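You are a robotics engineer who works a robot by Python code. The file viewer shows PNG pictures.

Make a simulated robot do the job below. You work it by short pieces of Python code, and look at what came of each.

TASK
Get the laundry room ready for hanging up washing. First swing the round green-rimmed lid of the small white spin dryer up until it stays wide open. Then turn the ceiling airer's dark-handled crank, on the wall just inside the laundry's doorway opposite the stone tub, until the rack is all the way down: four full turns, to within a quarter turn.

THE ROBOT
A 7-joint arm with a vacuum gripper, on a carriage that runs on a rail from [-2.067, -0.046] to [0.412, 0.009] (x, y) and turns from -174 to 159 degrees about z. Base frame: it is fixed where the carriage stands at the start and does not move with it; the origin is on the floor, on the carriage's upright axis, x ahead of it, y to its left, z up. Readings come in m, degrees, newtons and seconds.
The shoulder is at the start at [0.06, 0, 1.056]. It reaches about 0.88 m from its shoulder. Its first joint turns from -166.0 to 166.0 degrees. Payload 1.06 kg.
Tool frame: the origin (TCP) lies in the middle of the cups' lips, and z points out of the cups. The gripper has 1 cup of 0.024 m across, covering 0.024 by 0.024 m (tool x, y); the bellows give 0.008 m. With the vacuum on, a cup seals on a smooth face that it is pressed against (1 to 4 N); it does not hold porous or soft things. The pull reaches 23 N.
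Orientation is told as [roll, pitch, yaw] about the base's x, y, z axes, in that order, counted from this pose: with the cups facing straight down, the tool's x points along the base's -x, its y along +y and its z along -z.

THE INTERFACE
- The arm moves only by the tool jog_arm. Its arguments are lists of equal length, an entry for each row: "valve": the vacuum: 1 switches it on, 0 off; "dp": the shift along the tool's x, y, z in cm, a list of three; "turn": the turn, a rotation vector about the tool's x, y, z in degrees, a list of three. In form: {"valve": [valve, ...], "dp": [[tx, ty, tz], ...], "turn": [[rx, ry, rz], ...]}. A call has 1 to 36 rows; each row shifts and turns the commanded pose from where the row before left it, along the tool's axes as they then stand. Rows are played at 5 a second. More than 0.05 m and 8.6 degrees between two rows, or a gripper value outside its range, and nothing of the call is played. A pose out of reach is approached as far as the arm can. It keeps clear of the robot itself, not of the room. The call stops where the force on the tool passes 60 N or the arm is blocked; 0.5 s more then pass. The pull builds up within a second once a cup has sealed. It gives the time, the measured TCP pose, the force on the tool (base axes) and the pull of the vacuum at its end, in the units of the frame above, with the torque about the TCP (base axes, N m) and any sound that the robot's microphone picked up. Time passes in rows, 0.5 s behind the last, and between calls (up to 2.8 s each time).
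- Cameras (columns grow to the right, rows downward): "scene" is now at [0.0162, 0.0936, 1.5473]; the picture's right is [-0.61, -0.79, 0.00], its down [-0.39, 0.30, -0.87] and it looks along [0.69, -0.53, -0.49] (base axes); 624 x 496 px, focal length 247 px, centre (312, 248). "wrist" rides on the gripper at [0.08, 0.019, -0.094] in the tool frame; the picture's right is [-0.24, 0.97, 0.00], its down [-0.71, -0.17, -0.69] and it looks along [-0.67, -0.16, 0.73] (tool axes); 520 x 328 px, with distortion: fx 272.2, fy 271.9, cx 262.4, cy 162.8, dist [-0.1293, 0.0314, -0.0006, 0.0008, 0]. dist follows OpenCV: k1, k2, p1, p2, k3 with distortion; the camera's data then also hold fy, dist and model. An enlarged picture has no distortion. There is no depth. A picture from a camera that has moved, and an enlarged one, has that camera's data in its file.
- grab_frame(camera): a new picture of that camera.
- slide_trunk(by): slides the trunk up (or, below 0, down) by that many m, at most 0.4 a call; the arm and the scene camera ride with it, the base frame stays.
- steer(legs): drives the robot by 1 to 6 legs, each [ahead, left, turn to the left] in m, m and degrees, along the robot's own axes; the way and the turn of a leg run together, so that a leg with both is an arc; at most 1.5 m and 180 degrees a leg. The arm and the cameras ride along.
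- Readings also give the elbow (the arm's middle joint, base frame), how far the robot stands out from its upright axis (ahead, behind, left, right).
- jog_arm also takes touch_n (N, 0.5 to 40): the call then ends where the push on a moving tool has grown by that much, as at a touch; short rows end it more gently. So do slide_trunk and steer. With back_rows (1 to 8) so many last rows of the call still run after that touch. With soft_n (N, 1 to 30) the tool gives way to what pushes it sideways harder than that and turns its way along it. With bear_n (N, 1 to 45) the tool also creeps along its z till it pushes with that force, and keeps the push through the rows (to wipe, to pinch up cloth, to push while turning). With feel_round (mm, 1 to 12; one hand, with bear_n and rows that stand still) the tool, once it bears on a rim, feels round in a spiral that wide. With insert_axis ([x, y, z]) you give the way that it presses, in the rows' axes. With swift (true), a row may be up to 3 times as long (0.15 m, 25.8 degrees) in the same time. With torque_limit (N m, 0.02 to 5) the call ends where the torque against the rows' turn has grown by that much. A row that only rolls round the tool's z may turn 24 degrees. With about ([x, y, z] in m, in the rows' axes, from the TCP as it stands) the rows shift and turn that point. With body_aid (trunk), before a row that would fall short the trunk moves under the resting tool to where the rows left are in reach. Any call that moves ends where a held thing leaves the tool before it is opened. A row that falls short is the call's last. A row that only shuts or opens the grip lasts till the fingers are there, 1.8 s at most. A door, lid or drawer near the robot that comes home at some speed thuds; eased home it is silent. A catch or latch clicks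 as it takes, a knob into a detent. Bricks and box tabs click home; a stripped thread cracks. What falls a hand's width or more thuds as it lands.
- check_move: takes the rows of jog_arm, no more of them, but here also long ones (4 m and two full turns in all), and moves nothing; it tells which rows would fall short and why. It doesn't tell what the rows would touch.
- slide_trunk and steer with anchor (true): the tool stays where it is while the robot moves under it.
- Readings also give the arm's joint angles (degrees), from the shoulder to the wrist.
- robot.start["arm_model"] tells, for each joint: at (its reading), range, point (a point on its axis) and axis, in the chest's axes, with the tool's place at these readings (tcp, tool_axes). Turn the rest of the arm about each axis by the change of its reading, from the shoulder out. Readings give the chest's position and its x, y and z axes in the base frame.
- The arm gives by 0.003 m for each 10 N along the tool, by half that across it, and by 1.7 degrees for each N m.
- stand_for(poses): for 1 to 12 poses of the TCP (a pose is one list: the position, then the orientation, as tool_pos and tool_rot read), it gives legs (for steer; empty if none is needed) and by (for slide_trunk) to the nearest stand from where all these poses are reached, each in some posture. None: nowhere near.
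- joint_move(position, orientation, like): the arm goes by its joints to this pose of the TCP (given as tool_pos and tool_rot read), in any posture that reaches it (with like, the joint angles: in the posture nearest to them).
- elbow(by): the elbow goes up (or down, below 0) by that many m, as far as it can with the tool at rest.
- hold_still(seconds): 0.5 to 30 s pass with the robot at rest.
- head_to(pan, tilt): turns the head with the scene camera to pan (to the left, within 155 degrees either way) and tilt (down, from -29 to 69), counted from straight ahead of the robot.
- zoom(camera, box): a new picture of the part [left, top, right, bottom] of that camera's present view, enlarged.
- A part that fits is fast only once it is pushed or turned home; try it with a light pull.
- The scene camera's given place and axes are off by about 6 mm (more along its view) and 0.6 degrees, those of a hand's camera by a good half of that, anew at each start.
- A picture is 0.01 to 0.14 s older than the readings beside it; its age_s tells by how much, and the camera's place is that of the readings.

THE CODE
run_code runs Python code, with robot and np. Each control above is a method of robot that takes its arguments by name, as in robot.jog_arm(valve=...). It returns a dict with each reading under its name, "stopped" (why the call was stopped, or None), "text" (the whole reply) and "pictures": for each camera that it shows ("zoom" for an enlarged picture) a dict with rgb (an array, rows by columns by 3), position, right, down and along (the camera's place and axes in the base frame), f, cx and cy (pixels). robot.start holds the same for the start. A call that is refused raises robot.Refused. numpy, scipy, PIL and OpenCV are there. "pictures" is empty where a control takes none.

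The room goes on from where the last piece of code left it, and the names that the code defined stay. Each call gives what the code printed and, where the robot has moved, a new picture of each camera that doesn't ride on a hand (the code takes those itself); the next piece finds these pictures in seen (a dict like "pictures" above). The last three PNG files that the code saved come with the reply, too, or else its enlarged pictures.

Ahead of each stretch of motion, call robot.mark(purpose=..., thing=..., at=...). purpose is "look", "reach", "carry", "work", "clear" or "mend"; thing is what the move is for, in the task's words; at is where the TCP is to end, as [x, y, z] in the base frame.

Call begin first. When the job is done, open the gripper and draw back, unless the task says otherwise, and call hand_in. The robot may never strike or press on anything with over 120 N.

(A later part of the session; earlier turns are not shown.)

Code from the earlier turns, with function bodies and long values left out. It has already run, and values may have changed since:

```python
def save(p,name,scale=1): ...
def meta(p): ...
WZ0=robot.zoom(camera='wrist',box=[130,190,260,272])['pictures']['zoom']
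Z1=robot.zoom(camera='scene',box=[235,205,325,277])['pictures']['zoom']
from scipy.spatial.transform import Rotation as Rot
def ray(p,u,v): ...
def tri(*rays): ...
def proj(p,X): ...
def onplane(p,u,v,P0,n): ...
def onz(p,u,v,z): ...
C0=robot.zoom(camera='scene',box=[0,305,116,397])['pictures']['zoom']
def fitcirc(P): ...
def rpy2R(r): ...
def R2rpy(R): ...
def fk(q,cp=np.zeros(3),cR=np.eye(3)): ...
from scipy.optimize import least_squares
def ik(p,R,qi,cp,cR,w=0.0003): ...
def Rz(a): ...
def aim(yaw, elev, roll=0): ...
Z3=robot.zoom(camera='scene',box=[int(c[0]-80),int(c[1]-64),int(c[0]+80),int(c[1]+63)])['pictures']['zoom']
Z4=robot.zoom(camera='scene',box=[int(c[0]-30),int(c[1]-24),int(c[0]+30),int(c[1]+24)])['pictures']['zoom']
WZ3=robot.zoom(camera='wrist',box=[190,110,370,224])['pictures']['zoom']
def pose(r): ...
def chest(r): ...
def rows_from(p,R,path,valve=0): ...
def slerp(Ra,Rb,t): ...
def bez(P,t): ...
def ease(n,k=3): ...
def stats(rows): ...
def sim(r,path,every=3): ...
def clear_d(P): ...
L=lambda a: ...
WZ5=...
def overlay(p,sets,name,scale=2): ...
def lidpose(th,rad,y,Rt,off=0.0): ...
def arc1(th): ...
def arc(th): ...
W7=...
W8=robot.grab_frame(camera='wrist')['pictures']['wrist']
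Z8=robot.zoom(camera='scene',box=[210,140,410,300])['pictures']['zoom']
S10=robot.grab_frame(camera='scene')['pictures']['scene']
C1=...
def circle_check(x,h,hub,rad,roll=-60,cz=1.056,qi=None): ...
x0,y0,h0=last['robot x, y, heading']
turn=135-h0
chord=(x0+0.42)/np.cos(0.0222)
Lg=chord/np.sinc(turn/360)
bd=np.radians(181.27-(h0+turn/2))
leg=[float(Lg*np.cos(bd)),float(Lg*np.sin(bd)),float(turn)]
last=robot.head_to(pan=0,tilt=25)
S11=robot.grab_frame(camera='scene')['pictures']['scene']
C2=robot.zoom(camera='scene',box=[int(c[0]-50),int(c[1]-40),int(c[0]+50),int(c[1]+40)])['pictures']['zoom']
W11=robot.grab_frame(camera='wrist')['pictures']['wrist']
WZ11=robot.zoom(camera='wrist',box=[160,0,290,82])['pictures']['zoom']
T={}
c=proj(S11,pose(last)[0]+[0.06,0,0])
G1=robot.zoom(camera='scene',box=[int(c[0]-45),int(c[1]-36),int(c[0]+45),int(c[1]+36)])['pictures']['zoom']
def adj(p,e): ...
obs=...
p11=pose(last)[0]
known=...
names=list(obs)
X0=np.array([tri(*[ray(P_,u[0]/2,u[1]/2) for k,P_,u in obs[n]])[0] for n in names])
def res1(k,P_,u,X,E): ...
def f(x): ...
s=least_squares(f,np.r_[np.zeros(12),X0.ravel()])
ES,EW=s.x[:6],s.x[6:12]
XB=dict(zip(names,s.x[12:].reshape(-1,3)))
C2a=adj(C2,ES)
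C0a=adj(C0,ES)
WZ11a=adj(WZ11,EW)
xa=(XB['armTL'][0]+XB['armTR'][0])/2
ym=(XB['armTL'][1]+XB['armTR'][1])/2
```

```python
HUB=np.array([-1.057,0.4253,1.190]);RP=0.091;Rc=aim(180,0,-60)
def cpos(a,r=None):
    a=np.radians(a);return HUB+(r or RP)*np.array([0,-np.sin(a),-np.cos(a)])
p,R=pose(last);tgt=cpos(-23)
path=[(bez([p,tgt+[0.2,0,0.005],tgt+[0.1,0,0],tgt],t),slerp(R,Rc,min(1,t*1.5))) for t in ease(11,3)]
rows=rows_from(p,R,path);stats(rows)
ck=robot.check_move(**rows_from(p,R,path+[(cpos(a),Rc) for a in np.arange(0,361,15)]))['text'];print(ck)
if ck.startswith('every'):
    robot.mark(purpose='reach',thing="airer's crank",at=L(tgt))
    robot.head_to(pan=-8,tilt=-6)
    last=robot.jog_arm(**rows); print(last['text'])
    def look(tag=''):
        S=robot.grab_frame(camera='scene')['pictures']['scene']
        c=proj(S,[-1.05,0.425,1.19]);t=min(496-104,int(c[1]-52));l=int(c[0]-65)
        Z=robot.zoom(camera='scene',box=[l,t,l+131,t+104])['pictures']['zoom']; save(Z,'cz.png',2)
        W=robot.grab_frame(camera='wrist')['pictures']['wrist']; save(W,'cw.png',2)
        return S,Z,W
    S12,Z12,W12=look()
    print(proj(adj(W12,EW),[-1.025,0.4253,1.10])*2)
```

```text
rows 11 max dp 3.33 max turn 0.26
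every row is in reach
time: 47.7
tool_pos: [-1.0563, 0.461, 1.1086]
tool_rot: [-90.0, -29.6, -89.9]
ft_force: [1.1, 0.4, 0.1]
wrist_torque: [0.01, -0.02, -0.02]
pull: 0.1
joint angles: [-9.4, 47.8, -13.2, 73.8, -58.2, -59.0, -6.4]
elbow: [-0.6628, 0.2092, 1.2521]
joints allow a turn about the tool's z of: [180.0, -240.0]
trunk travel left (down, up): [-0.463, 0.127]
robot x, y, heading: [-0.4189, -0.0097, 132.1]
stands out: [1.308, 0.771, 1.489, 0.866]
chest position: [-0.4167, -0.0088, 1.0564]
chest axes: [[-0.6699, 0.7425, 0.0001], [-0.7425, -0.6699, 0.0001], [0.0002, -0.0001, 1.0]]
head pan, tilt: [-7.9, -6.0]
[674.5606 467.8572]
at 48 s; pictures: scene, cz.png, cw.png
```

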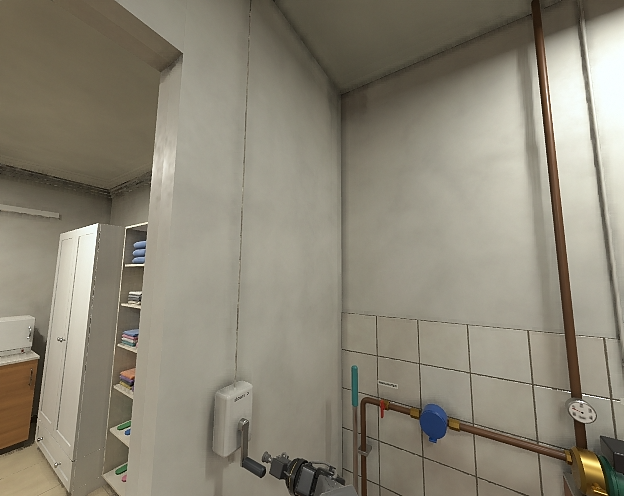

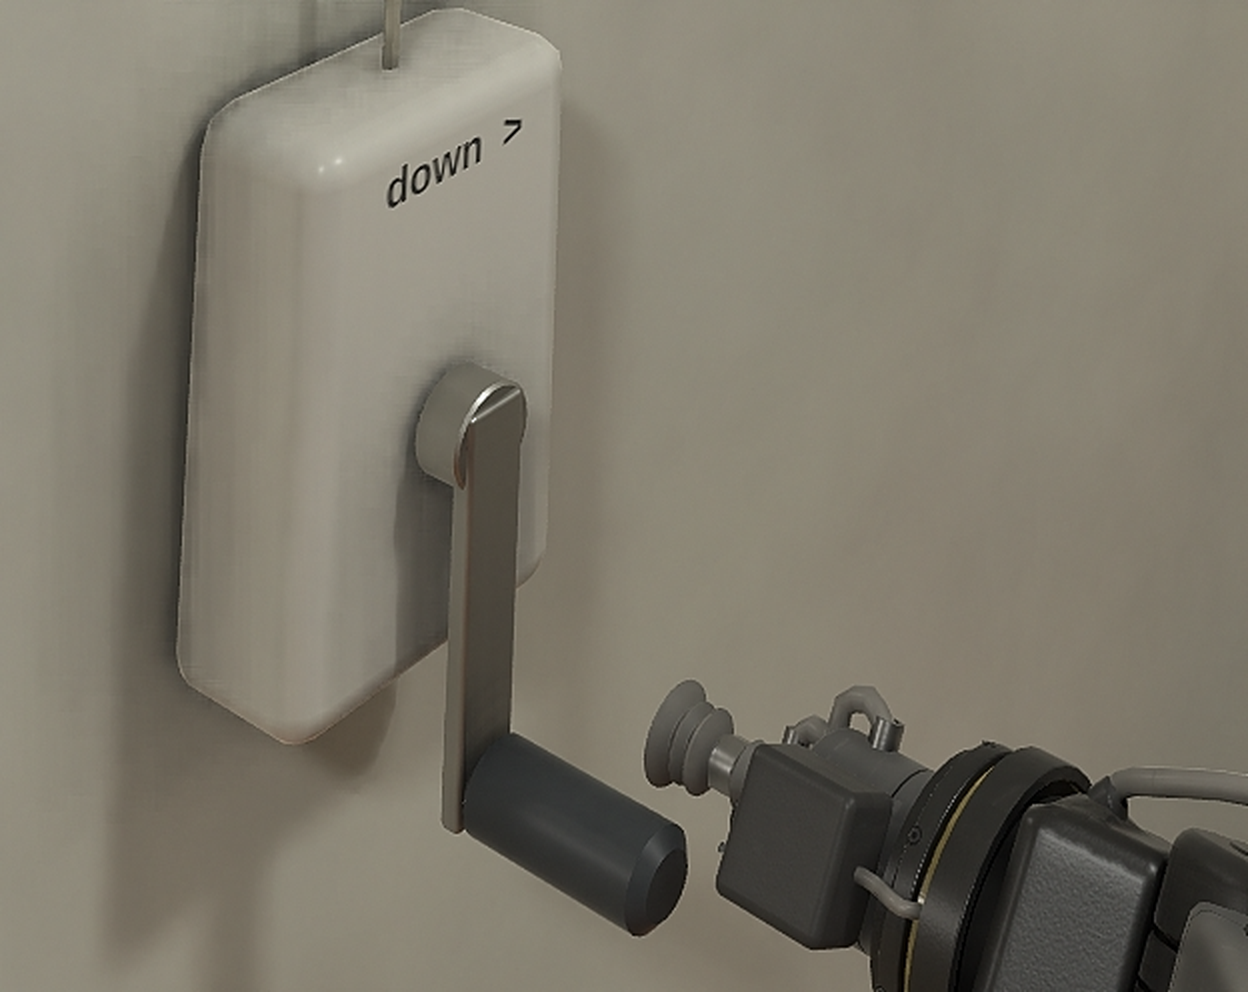

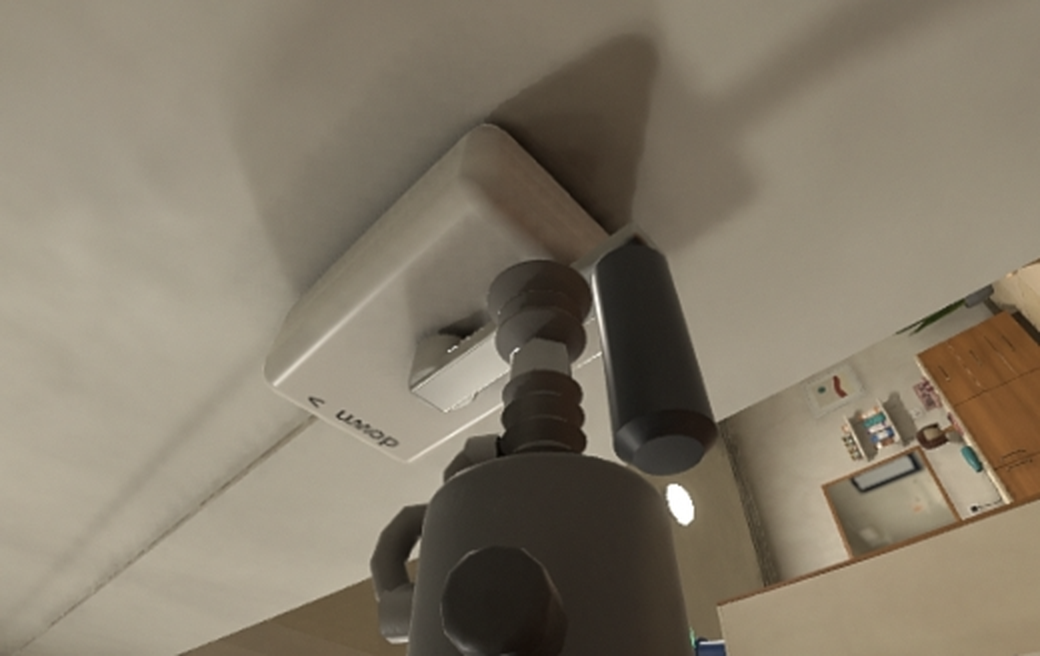

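```python
Wa,Za=adj(W12,EW),adj(Z12,ES)
tp=tri(ray(Wa,334,227.5),ray(Za,667/2,888/2));print('tip',tp)
tl=tri(ray(Wa,446/2,411/2),ray(Za,472/2,424/2));tr=tri(ray(Wa,412/2,390/2),ray(Za,520/2,389/2));print(tl,tr)
HUB=np.array([-1.058,0.5*(0.4253+tp[0][1]),0.5*(1.190+tp[0][2]+0.09)]);print(HUB)
p,R=pose(last)
A=[-16,-9,-2,5,12]
path=[(cpos(a),Rc) for a in A]
robot.mark(purpose='work',thing="airer's crank",at=L(cpos(-15)))
last=robot.jog_arm(**rows_from(p,Rc,path),touch_n=18);print(last['text']);acur=A[-1];print(cpos(acur))
S13,Z13,W13=look()
```

```text
tip (array([-1.0263,  0.4282,  1.0988]), [0.0007, 0.0007])
(array([-1.0968,  0.4169,  1.1974]), [0.0001, 0.0001]) (array([-1.0973,  0.4347,  1.1981]), [0.0005, 0.0005])
[-1.058   0.4268  1.1894]
time: 50.4
tool_pos: [-1.0572, 0.4113, 1.0987]
tool_rot: [-89.9, -29.8, -90.2]
ft_force: [-0.2, 8.6, 0.5]
wrist_torque: [-0.06, 0.02, 0.05]
pull: 0.0
joint angles: [-13.0, 42.5, -11.6, 85.0, -53.2, -58.4, -14.5]
elbow: [-0.6572, 0.1836, 1.2759]
joints allow a turn about the tool's z of: [200.0, -230.0]
trunk travel left (down, up): [-0.463, 0.127]
robot x, y, heading: [-0.4189, -0.0097, 132.1]
stands out: [1.308, 0.771, 1.489, 0.866]
chest position: [-0.4169, -0.0098, 1.0558]
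chest axes: [[-0.6698, 0.7425, -0.0006], [-0.7425, -0.6698, 0.0006], [0.0001, 0.0008, 1.0]]
head pan, tilt: [-7.9, -6.0]
[-1.058   0.4078  1.1004]
at 50 s; pictures: scene, cz.png, cw.png
```

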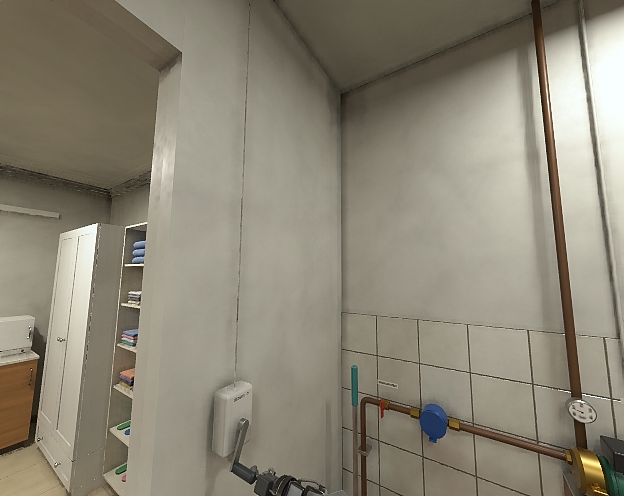

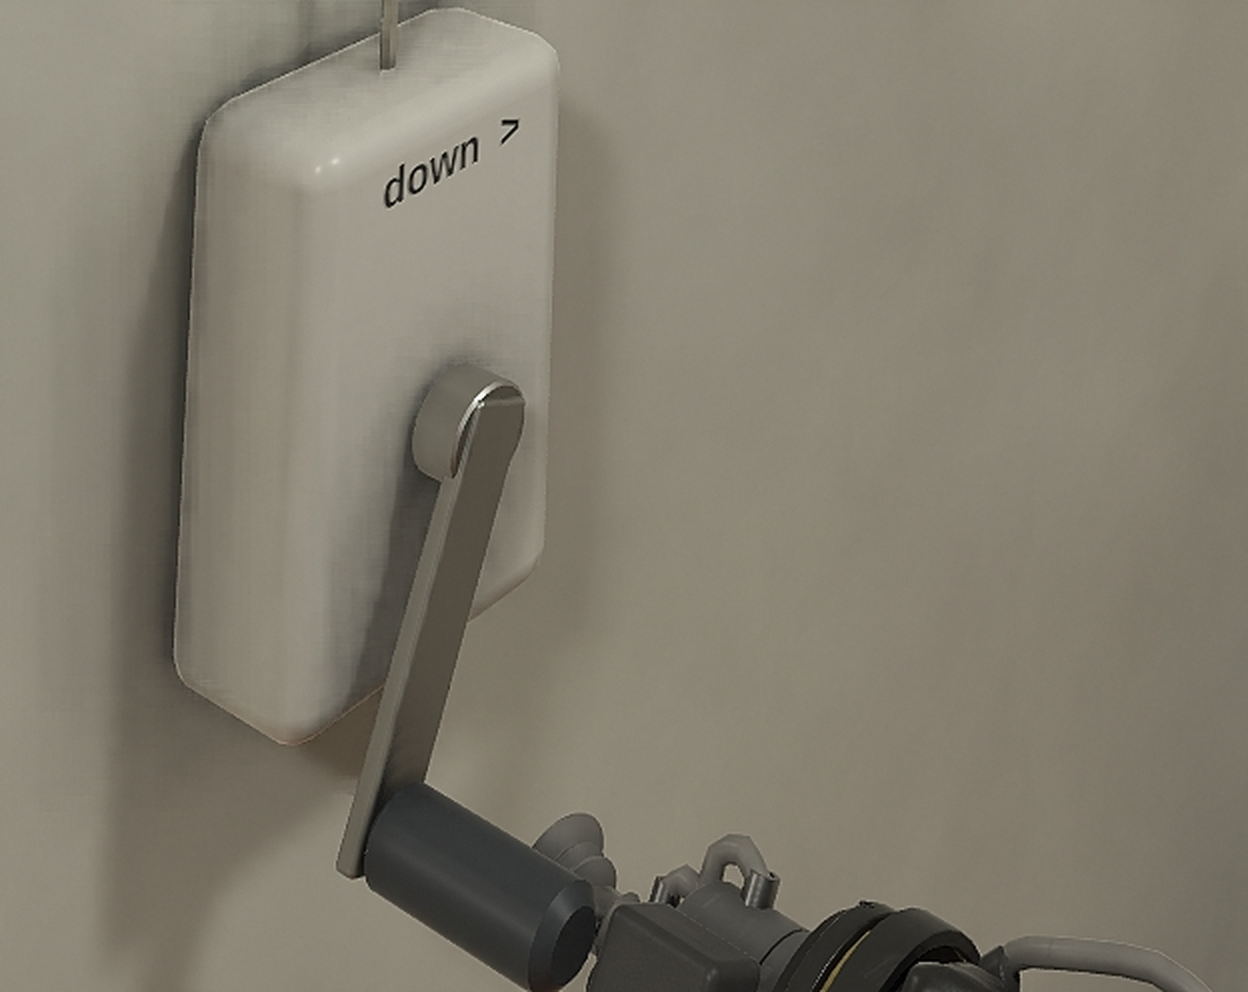

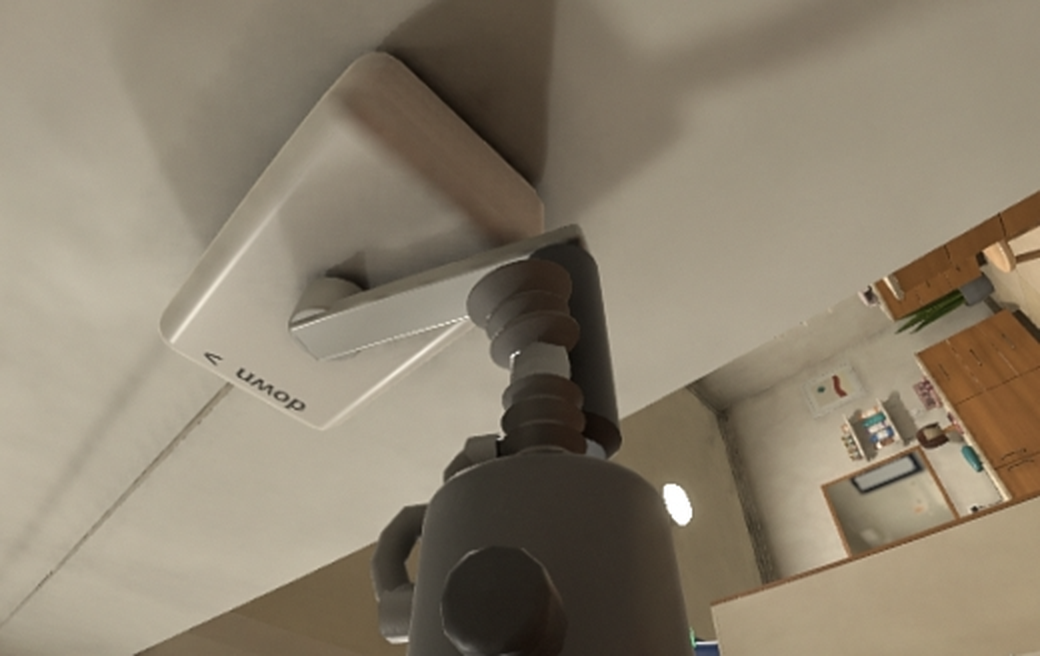

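```python
Za=adj(Z13,ES);X=onplane(Za,574/2,945/2,[-1.0263,0,0],[1,0,0]);d=X-HUB;print(X,np.degrees(np.arctan2(-d[1],-d[2])),np.hypot(d[1],d[2]))
def crank(a0,a1,n,corr=np.zeros(3),**kw):
    ts=ease(n,2)
    path=[(cpos(a0+(a1-a0)*t)+corr*min(1,t*4),Rc) for t in ts]
    rows=rows_from(cpos(a0),Rc,path);stats(rows)
    r=robot.jog_arm(**rows,**kw);print(r['text'])
    d=np.array(r['tool_pos'])-HUB;a=np.degrees(np.arctan2(-d[1],-d[2]));F=np.array(r['ft_force']);b=np.radians(a+12)
    print('cup angle',a.round(1),'aim',a1%360,'radius',np.hypot(d[1],d[2]).round(4),'err',np.array(r['tool_pos'])-cpos(a1),'Ft',(F@[0,-np.cos(b),np.sin(b)]).round(1),'Fr',(F@[0,-np.sin(b),-np.cos(b)]).round(1))
    return r
last=crank(acur,180,17,np.array([-0.002,0,0.0012]));acur=180
S14,Z14,W14=look()
```

```text
[-1.0263  0.3951  1.1044] 20.414411959821248 0.09064937607151065
rows 17 max dp 1.69 max turn 0.0
time: 54.1
tool_pos: [-1.0643, 0.4232, 1.2627]
tool_rot: [-89.0, -30.5, -90.1]
ft_force: [4.4, -10.0, -33.3]
wrist_torque: [-0.19, 0.25, -0.04]
pull: 0.0
joint angles: [-12.7, 34.5, -13.8, 69.4, -71.6, -49.8, 13.9]
elbow: [-0.6285, 0.1688, 1.3078]
joints allow a turn about the tool's z of: [150.0, -190.0]
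trunk travel left (down, up): [-0.463, 0.127]
robot x, y, heading: [-0.4189, -0.0098, 132.1]
stands out: [1.309, 0.771, 1.488, 0.866]
chest position: [-0.419, -0.0091, 1.0569]
chest axes: [[-0.6703, 0.7421, -0.0013], [-0.7421, -0.6703, -0.001], [-0.0016, 0.0003, 1.0]]
head pan, tilt: [-7.9, -6.0]
cup angle 177.2 aim 180 radius 0.0734 err [-0.0063 -0.0036 -0.0177] Ft -4.5 Fr -34.5
at 54 s; pictures: scene, cz.png, cw.png
```

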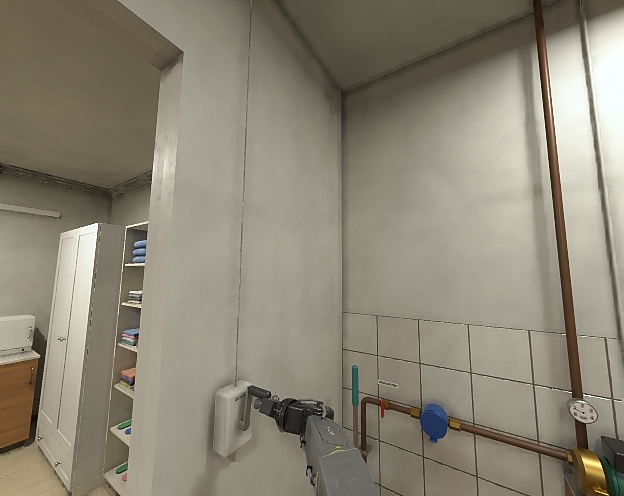

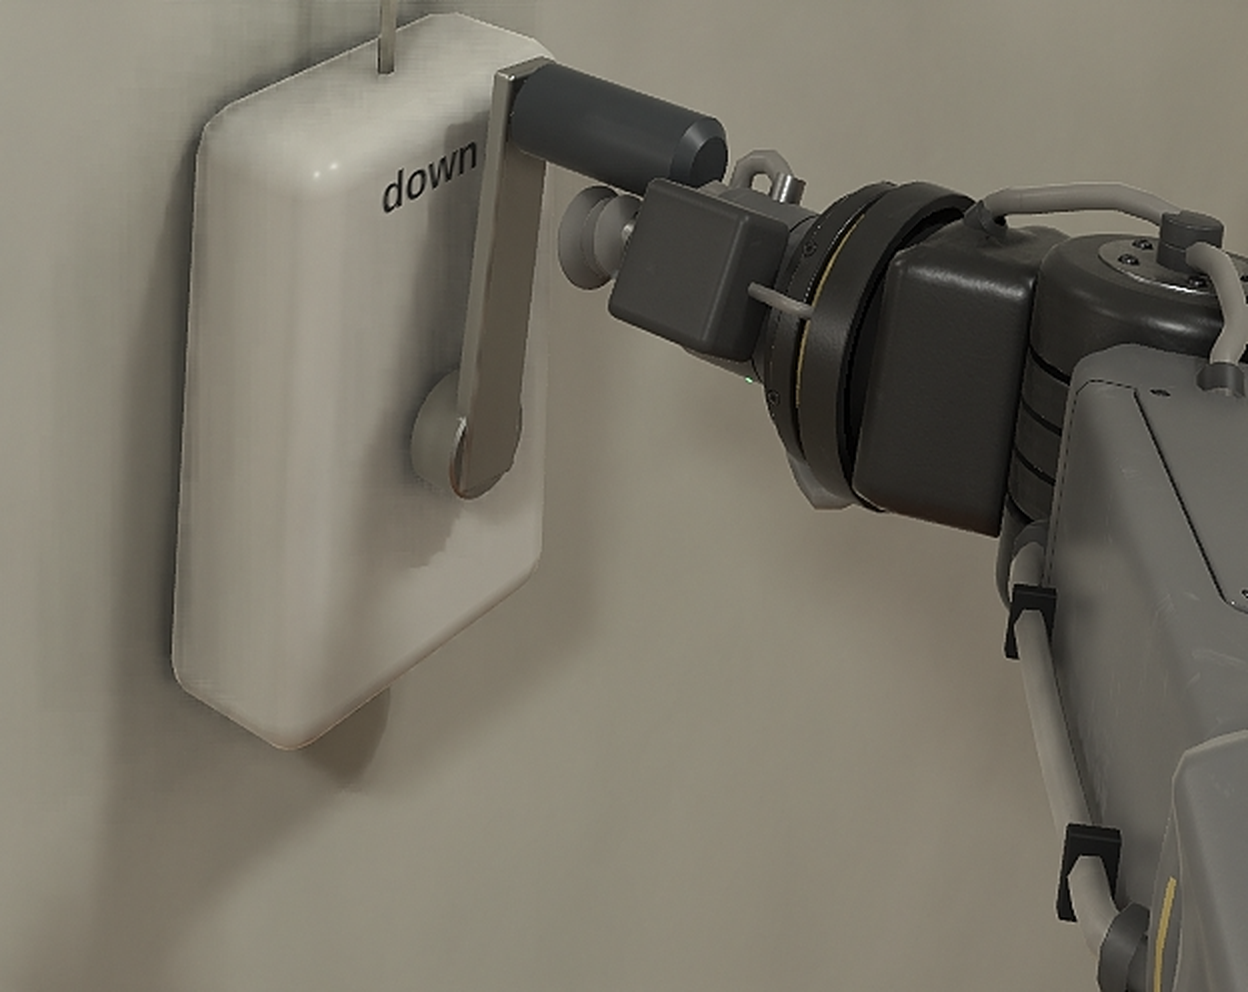

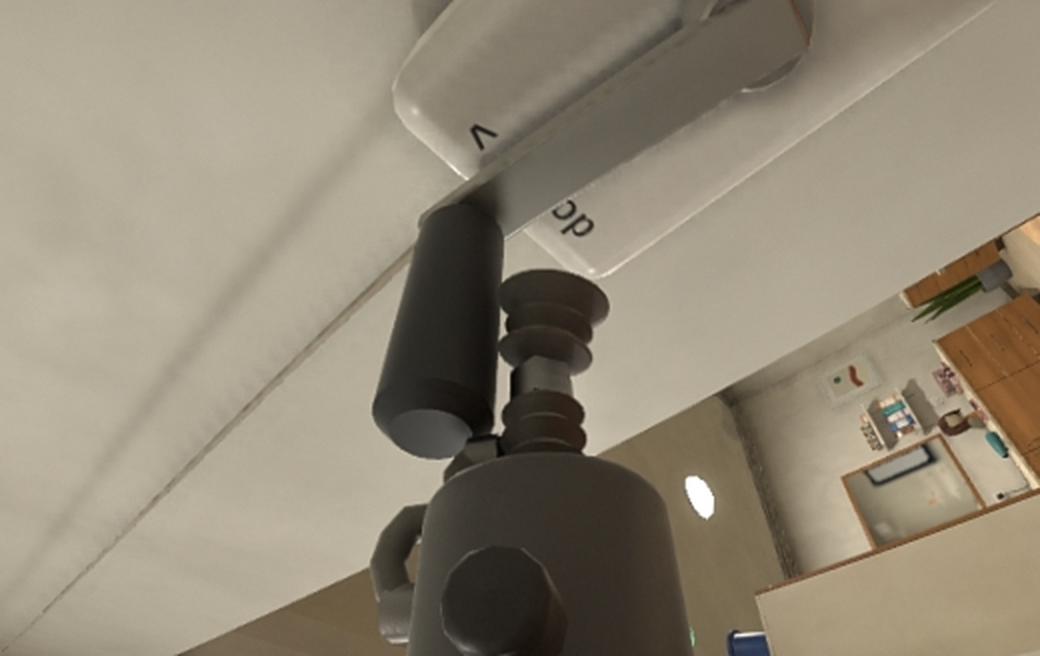

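```python
Za=adj(Z14,ES);X=onplane(Za,711/2,161/2,[-1.0263,0,0],[1,0,0]);d=X-HUB;print(X,np.degrees(np.arctan2(-d[1],-d[2]))%360,np.hypot(d[1],d[2]))
print(tri(ray(Za,711/2,161/2),ray(adj(W14,EW),430/2,434/2)))
RP=0.101
steps=np.array([[0.001,-0.004,-0.010],[0.001,-0.012,-0.003],[0,-0.010,0.008],[0,0,0.012]])
path=[(x,Rc) for x in np.cumsum(steps,0)]
robot.mark(purpose='mend',thing="airer's crank",at=L(cpos(165)))
last=robot.jog_arm(**rows_from(np.zeros(3),Rc,path));print(last['text']);print(cpos(165))
S15,Z15,W15=look()
```

```text
[-1.0263  0.4393  1.2802] 187.89302302926157 0.09164750257028714
(array([-1.0265,  0.4383,  1.2793]), [0.0014, 0.0014])
time: 55.3
tool_pos: [-1.0595, 0.3989, 1.2858]
tool_rot: [-90.0, -30.1, -90.0]
ft_force: [-0.4, 0.2, 0.8]
wrist_torque: [-0.02, 0.03, 0.03]
pull: 0.0
joint angles: [-14.7, 30.2, -13.4, 72.9, -71.6, -47.6, 13.2]
elbow: [-0.619, 0.1519, 1.3246]
joints allow a turn about the tool's z of: [160.0, -190.0]
trunk travel left (down, up): [-0.463, 0.127]
robot x, y, heading: [-0.419, -0.0097, 132.1]
stands out: [1.308, 0.771, 1.489, 0.866]
chest position: [-0.4175, -0.0096, 1.0564]
chest axes: [[-0.6699, 0.7425, 0.0001], [-0.7425, -0.6699, 0.0], [0.0, -0.0001, 1.0]]
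head pan, tilt: [-7.9, -6.0]
[-1.058   0.4006  1.2869]
at 55 s; pictures: scene, cz.png, cw.png
```

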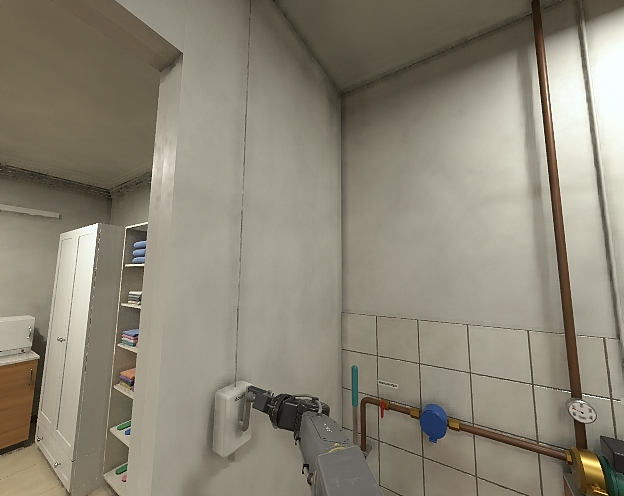

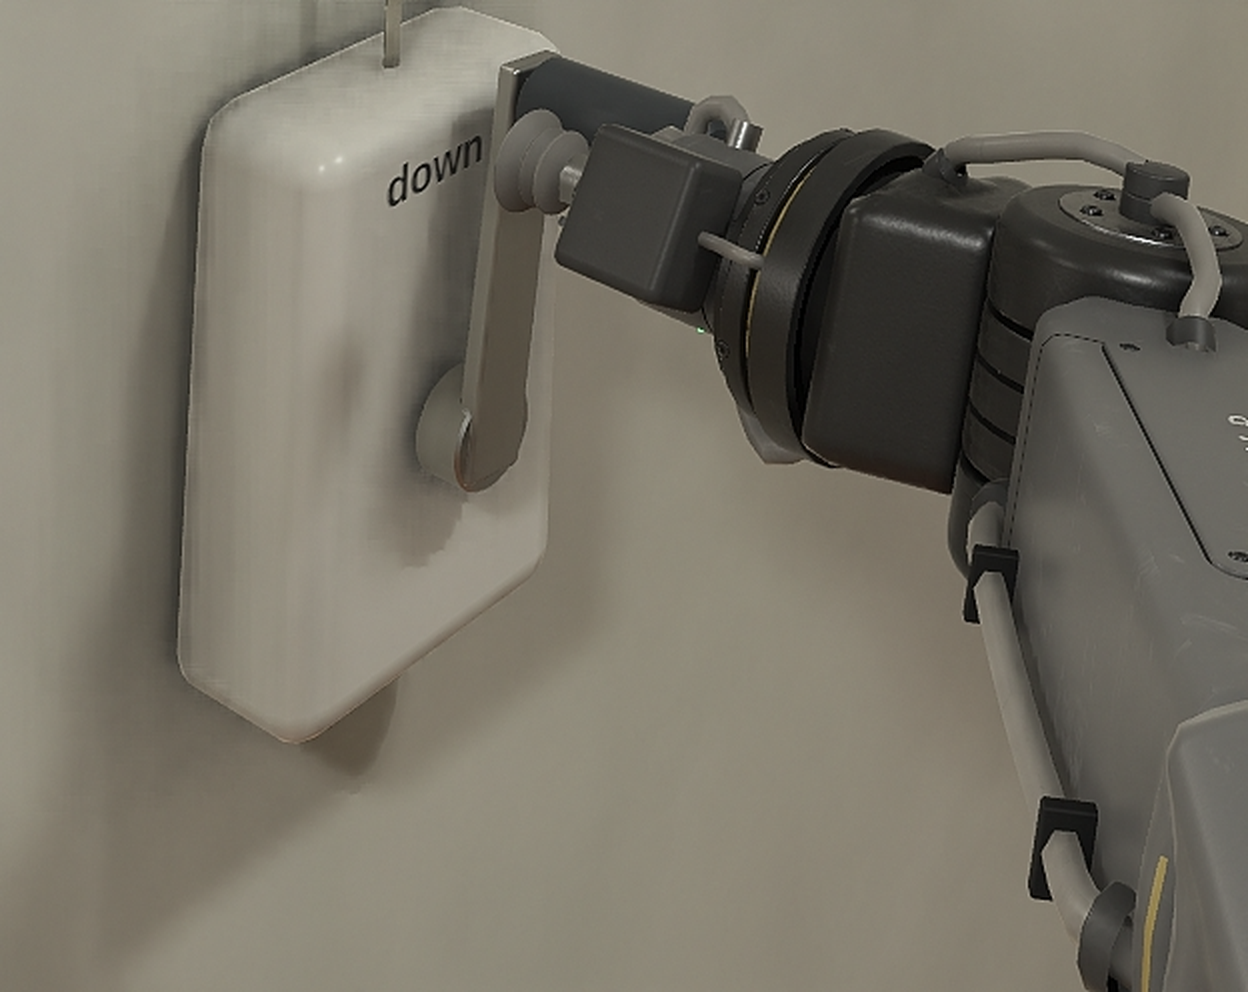

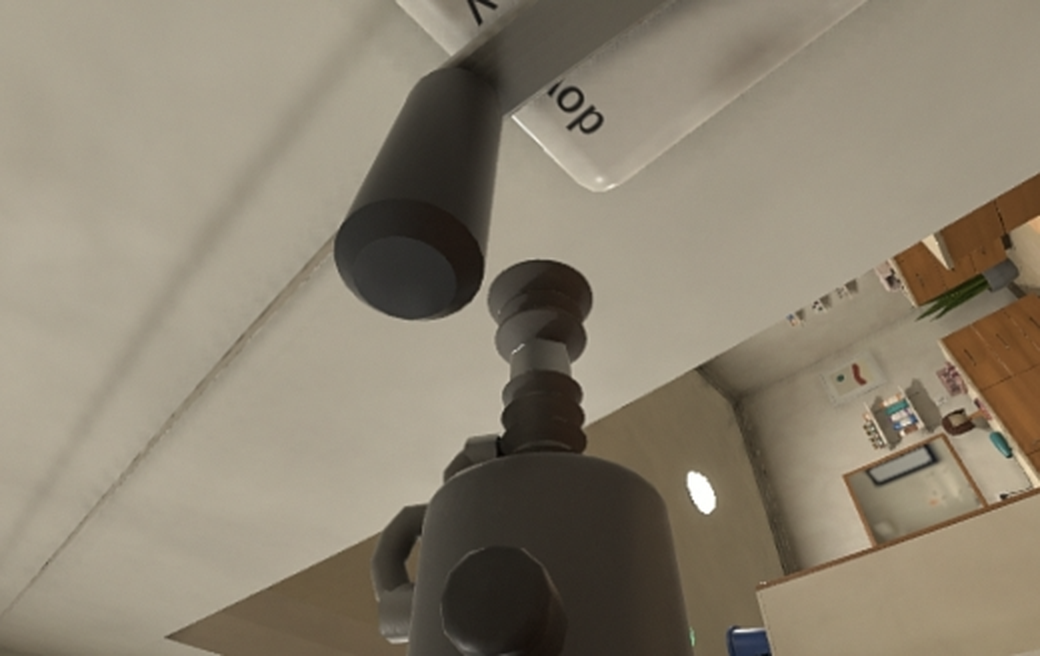

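```python
robot.mark(purpose='work',thing="airer's crank",at=L(cpos(-10)))
last=crank(165,310,15,np.array([0,0.001,0.0005]));acur=310
S16,Z16,W16=look()
```

```text
rows 15 max dp 1.85 max turn 0.0
time: 58.6
tool_pos: [-1.0565, 0.5052, 1.128]
tool_rot: [-90.2, -30.1, -89.9]
ft_force: [0.6, 1.1, 6.7]
wrist_torque: [-0.1, -0.05, 0.01]
pull: 0.1
joint angles: [-4.0, 52.6, -10.4, 60.9, -65.0, -57.1, 2.5]
elbow: [-0.6567, 0.235, 1.2256]
joints allow a turn about the tool's z of: [170.0, -180.0]
trunk travel left (down, up): [-0.463, 0.127]
robot x, y, heading: [-0.4189, -0.0097, 132.1]
stands out: [1.308, 0.771, 1.489, 0.866]
chest position: [-0.4171, -0.0097, 1.0564]
chest axes: [[-0.6699, 0.7425, 0.0005], [-0.7425, -0.6699, 0.0002], [0.0005, -0.0002, 1.0]]
head pan, tilt: [-7.9, -6.0]
cup angle -52.0 aim 310 radius 0.0996 err [0.0015 0.0011 0.0035] Ft -5.1 Fr -4.4
at 59 s; pictures: scene, cz.png, cw.png
```

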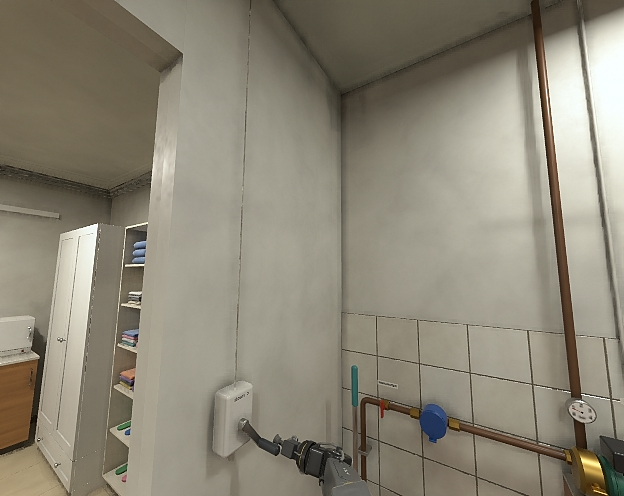

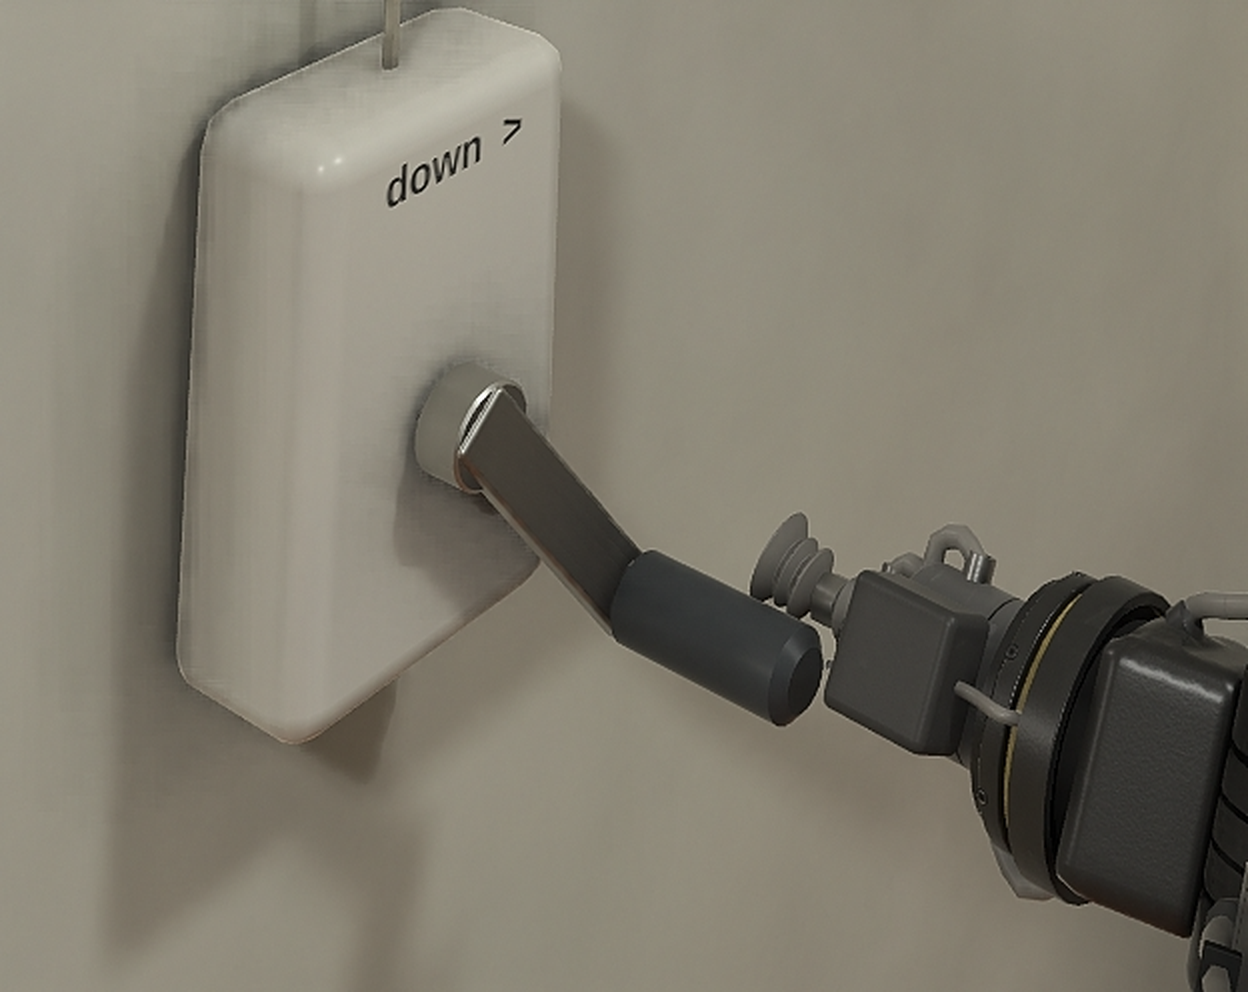

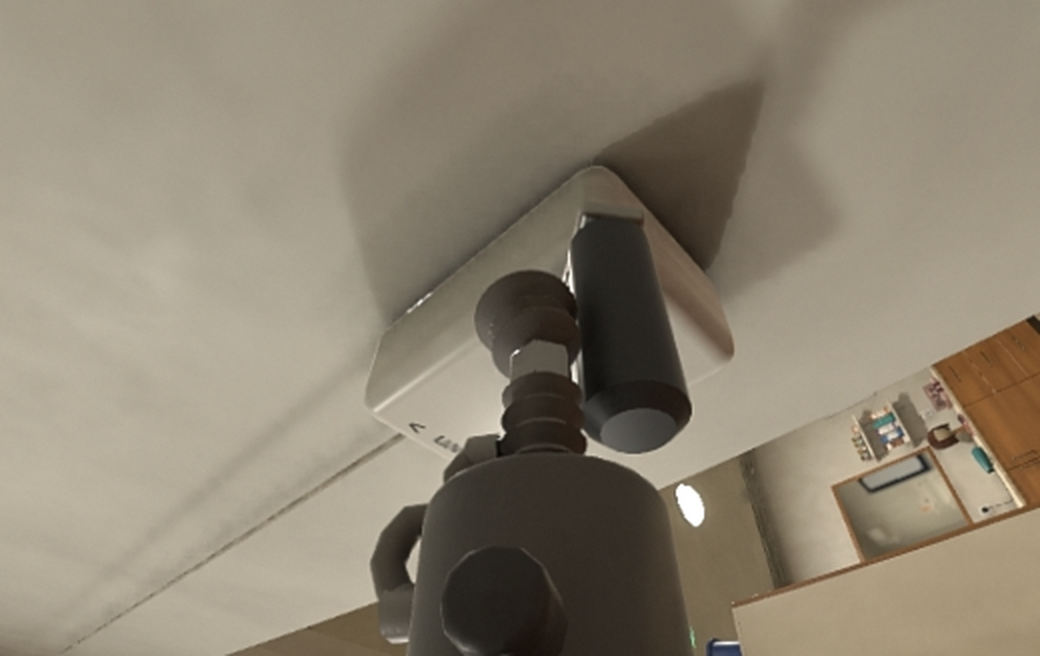

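```python
def rel(r,Z,zu,W,wu):
    X,e=tri(ray(adj(Z,ES),zu[0]/2,zu[1]/2),ray(adj(W,EW),wu[0]/2,wu[1]/2))
    Xw=onplane(adj(W,EW),wu[0]/2,wu[1]/2,[-1.0263,0,0],[1,0,0])
    d=X-HUB;b=np.arctan2(-d[1],-d[2]);t=np.array([0,-np.cos(b),np.sin(b)]);rr=np.array([0,-np.sin(b),-np.cos(b)])
    v=np.array(r['tool_pos'])-X;F=np.array(r['ft_force'])
    print('handle',X,Xw,e,'angle',(np.degrees(b)%360).round(1),'r',np.hypot(d[1],d[2]).round(4),'cup rel t,r',(v@t).round(4),(v@rr).round(4),'F t,r',(F@t).round(1),(F@rr).round(1))
rel(last,Z16,(804,680),W16,(639,428))
```

```text
handle [-1.0285  0.4854  1.1186] [-1.0263  0.4886  1.1175] [0.0006, 0.0006] angle 320.4 r 0.0919 cup rel t,r -0.0212 0.0054 F t,r -5.1 -4.5
at 59 s; pictures: none, as the robot has not moved
```

```python
def crank2(a0,a1,n,r0,r1,**kw):
    path=[(cpos(a0+(a1-a0)*t,r0+(r1-r0)*min(1,t*(a1-a0)/45)),Rc) for t in ease(n,2)]
    rows=rows_from(cpos(a0,r0),Rc,path);stats(rows)
    r=robot.jog_arm(**rows,**kw);print(r['text'])
    d=np.array(r['tool_pos'])-HUB;a=np.degrees(np.arctan2(-d[1],-d[2]));F=np.array(r['ft_force']);b=np.radians(a+11)
    print('cup angle',(a%360).round(1),'aim',a1%360,'radius',np.hypot(d[1],d[2]).round(4),'err',np.array(r['tool_pos'])-cpos(a1,r1),'Ft',(F@[0,-np.cos(b),np.sin(b)]).round(1),'Fr',(F@[0,-np.sin(b),-np.cos(b)]).round(1))
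    return r
last=crank2(acur,600,25,0.101,0.104);acur=600;RP=0.104
S17,Z17,W17=look()
```

```text
rows 25 max dp 2.19 max turn 0.0
time: 64.1
tool_pos: [-1.0567, 0.514, 1.2478]
tool_rot: [-90.4, -29.9, -89.6]
ft_force: [0.8, -2.5, 5.6]
wrist_torque: [-0.03, -0.01, 0.01]
pull: 0.0
joint angles: [-2.3, 50.2, -10.4, 45.7, -77.7, -53.5, 23.2]
elbow: [-0.6437, 0.2383, 1.2419]
joints allow a turn about the tool's z of: [150.0, -200.0]
trunk travel left (down, up): [-0.463, 0.127]
robot x, y, heading: [-0.419, -0.0097, 132.1]
stands out: [1.308, 0.771, 1.489, 0.866]
chest position: [-0.4172, -0.0101, 1.0568]
chest axes: [[-0.6699, 0.7425, 0.0007], [-0.7425, -0.6699, -0.0002], [0.0003, -0.0006, 1.0]]
head pan, tilt: [-7.9, -6.0]
cup angle 236.2 aim 240 radius 0.105 err [ 0.0013 -0.0028  0.0064] Ft -6.1 Fr -0.1
at 64 s; pictures: scene, cz.png, cw.png
```

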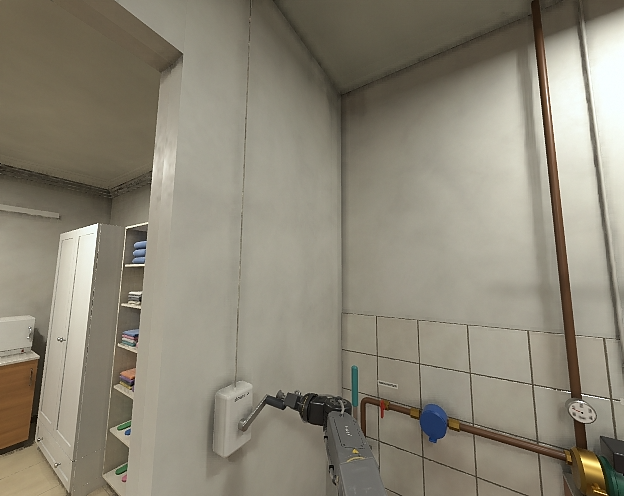

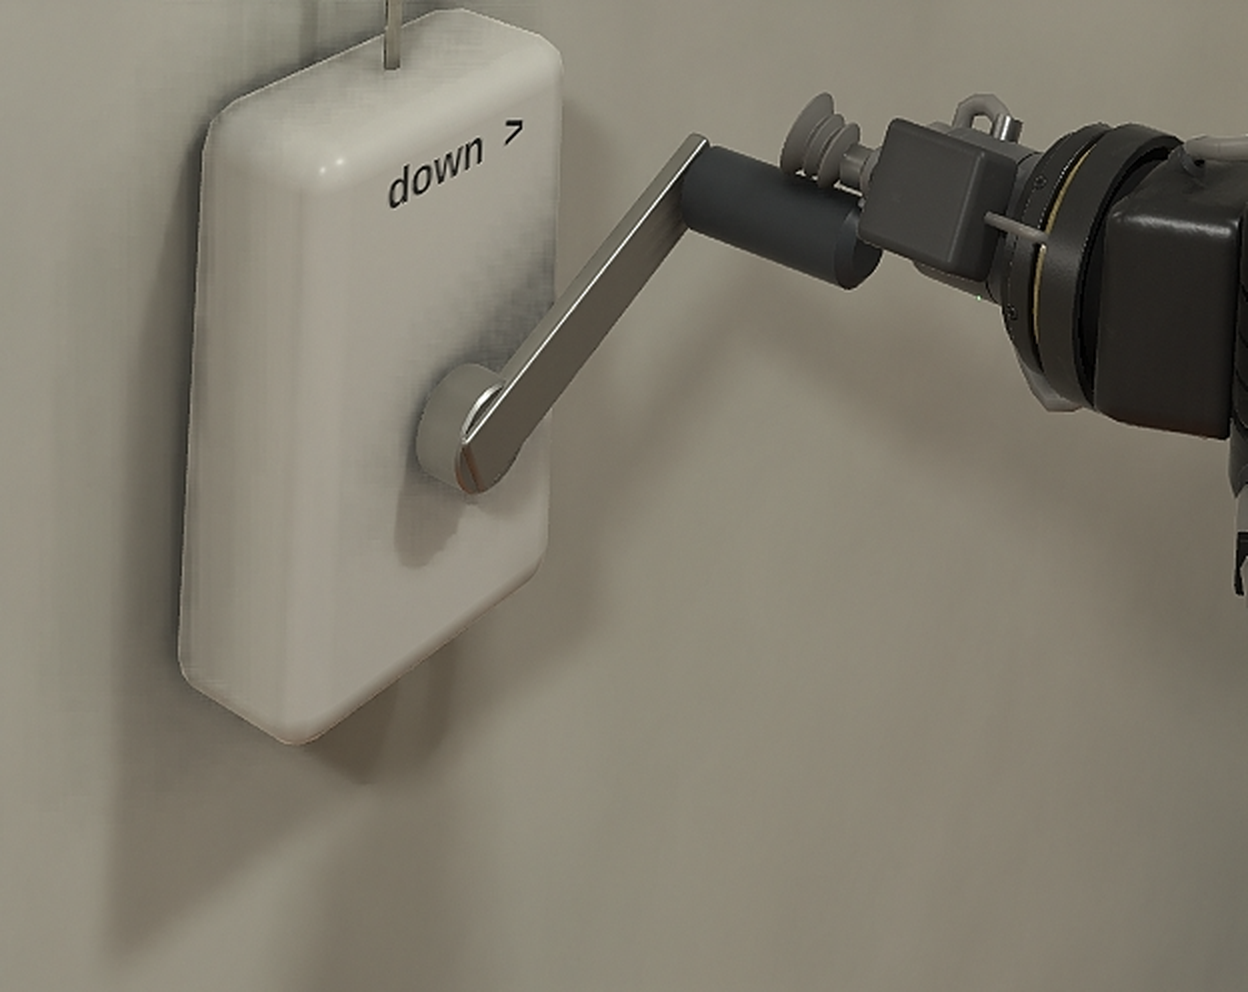

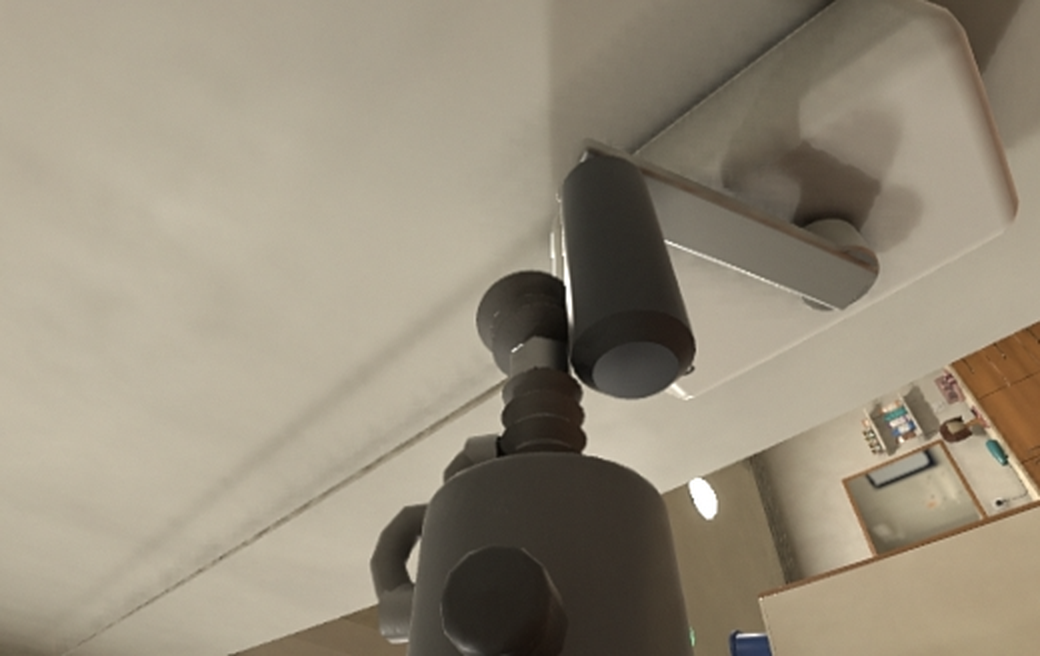

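```python
last=crank2(acur,930,28,RP,RP);acur=930
S18,Z18,W18=look()
for z0 in (2.45,2.55):
    X=onz(S10,283/2,68/2,z0);print(X,[(z,proj(S18,[X[0],X[1],z]).round(0).tolist()) for z in (2.2,2.1,2.0,1.9)])
```

```text
rows 28 max dp 2.21 max turn 0.0
time: 70.2
tool_pos: [-1.0592, 0.4759, 1.2844]
tool_rot: [-90.3, -30.0, -89.7]
ft_force: [-0.2, -4.5, 3.2]
wrist_torque: [-0.09, -0.02, 0.01]
pull: 0.1
joint angles: [-2.4, 42.1, -4.1, 53.1, -82.4, -49.3, 23.0]
elbow: [-0.6314, 0.2164, 1.2778]
joints allow a turn about the tool's z of: [150.0, -190.0]
trunk travel left (down, up): [-0.463, 0.127]
robot x, y, heading: [-0.419, -0.0097, 132.1]
stands out: [1.308, 0.771, 1.489, 0.866]
chest position: [-0.4174, -0.0101, 1.0568]
chest axes: [[-0.6698, 0.7425, 0.0006], [-0.7425, -0.6698, -0.0003], [0.0002, -0.0006, 1.0]]
head pan, tilt: [-7.9, -6.0]
cup angle 207.4 aim 210 radius 0.107 err [-0.0012 -0.0029  0.005 ] Ft -5.5 Fr -0.3
[-0.505   0.4162  2.45  ] [(2.2, [481.0, -53.0]), (2.1, [485.0, -5.0]), (2.0, [490.0, 47.0]), (1.9, [494.0, 100.0])]
[-0.6087  0.4371  2.55  ] [(2.2, [422.0, -7.0]), (2.1, [424.0, 36.0]), (2.0, [427.0, 80.0]), (1.9, [429.0, 127.0])]
at 70 s; pictures: scene, cz.png, cw.png
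```

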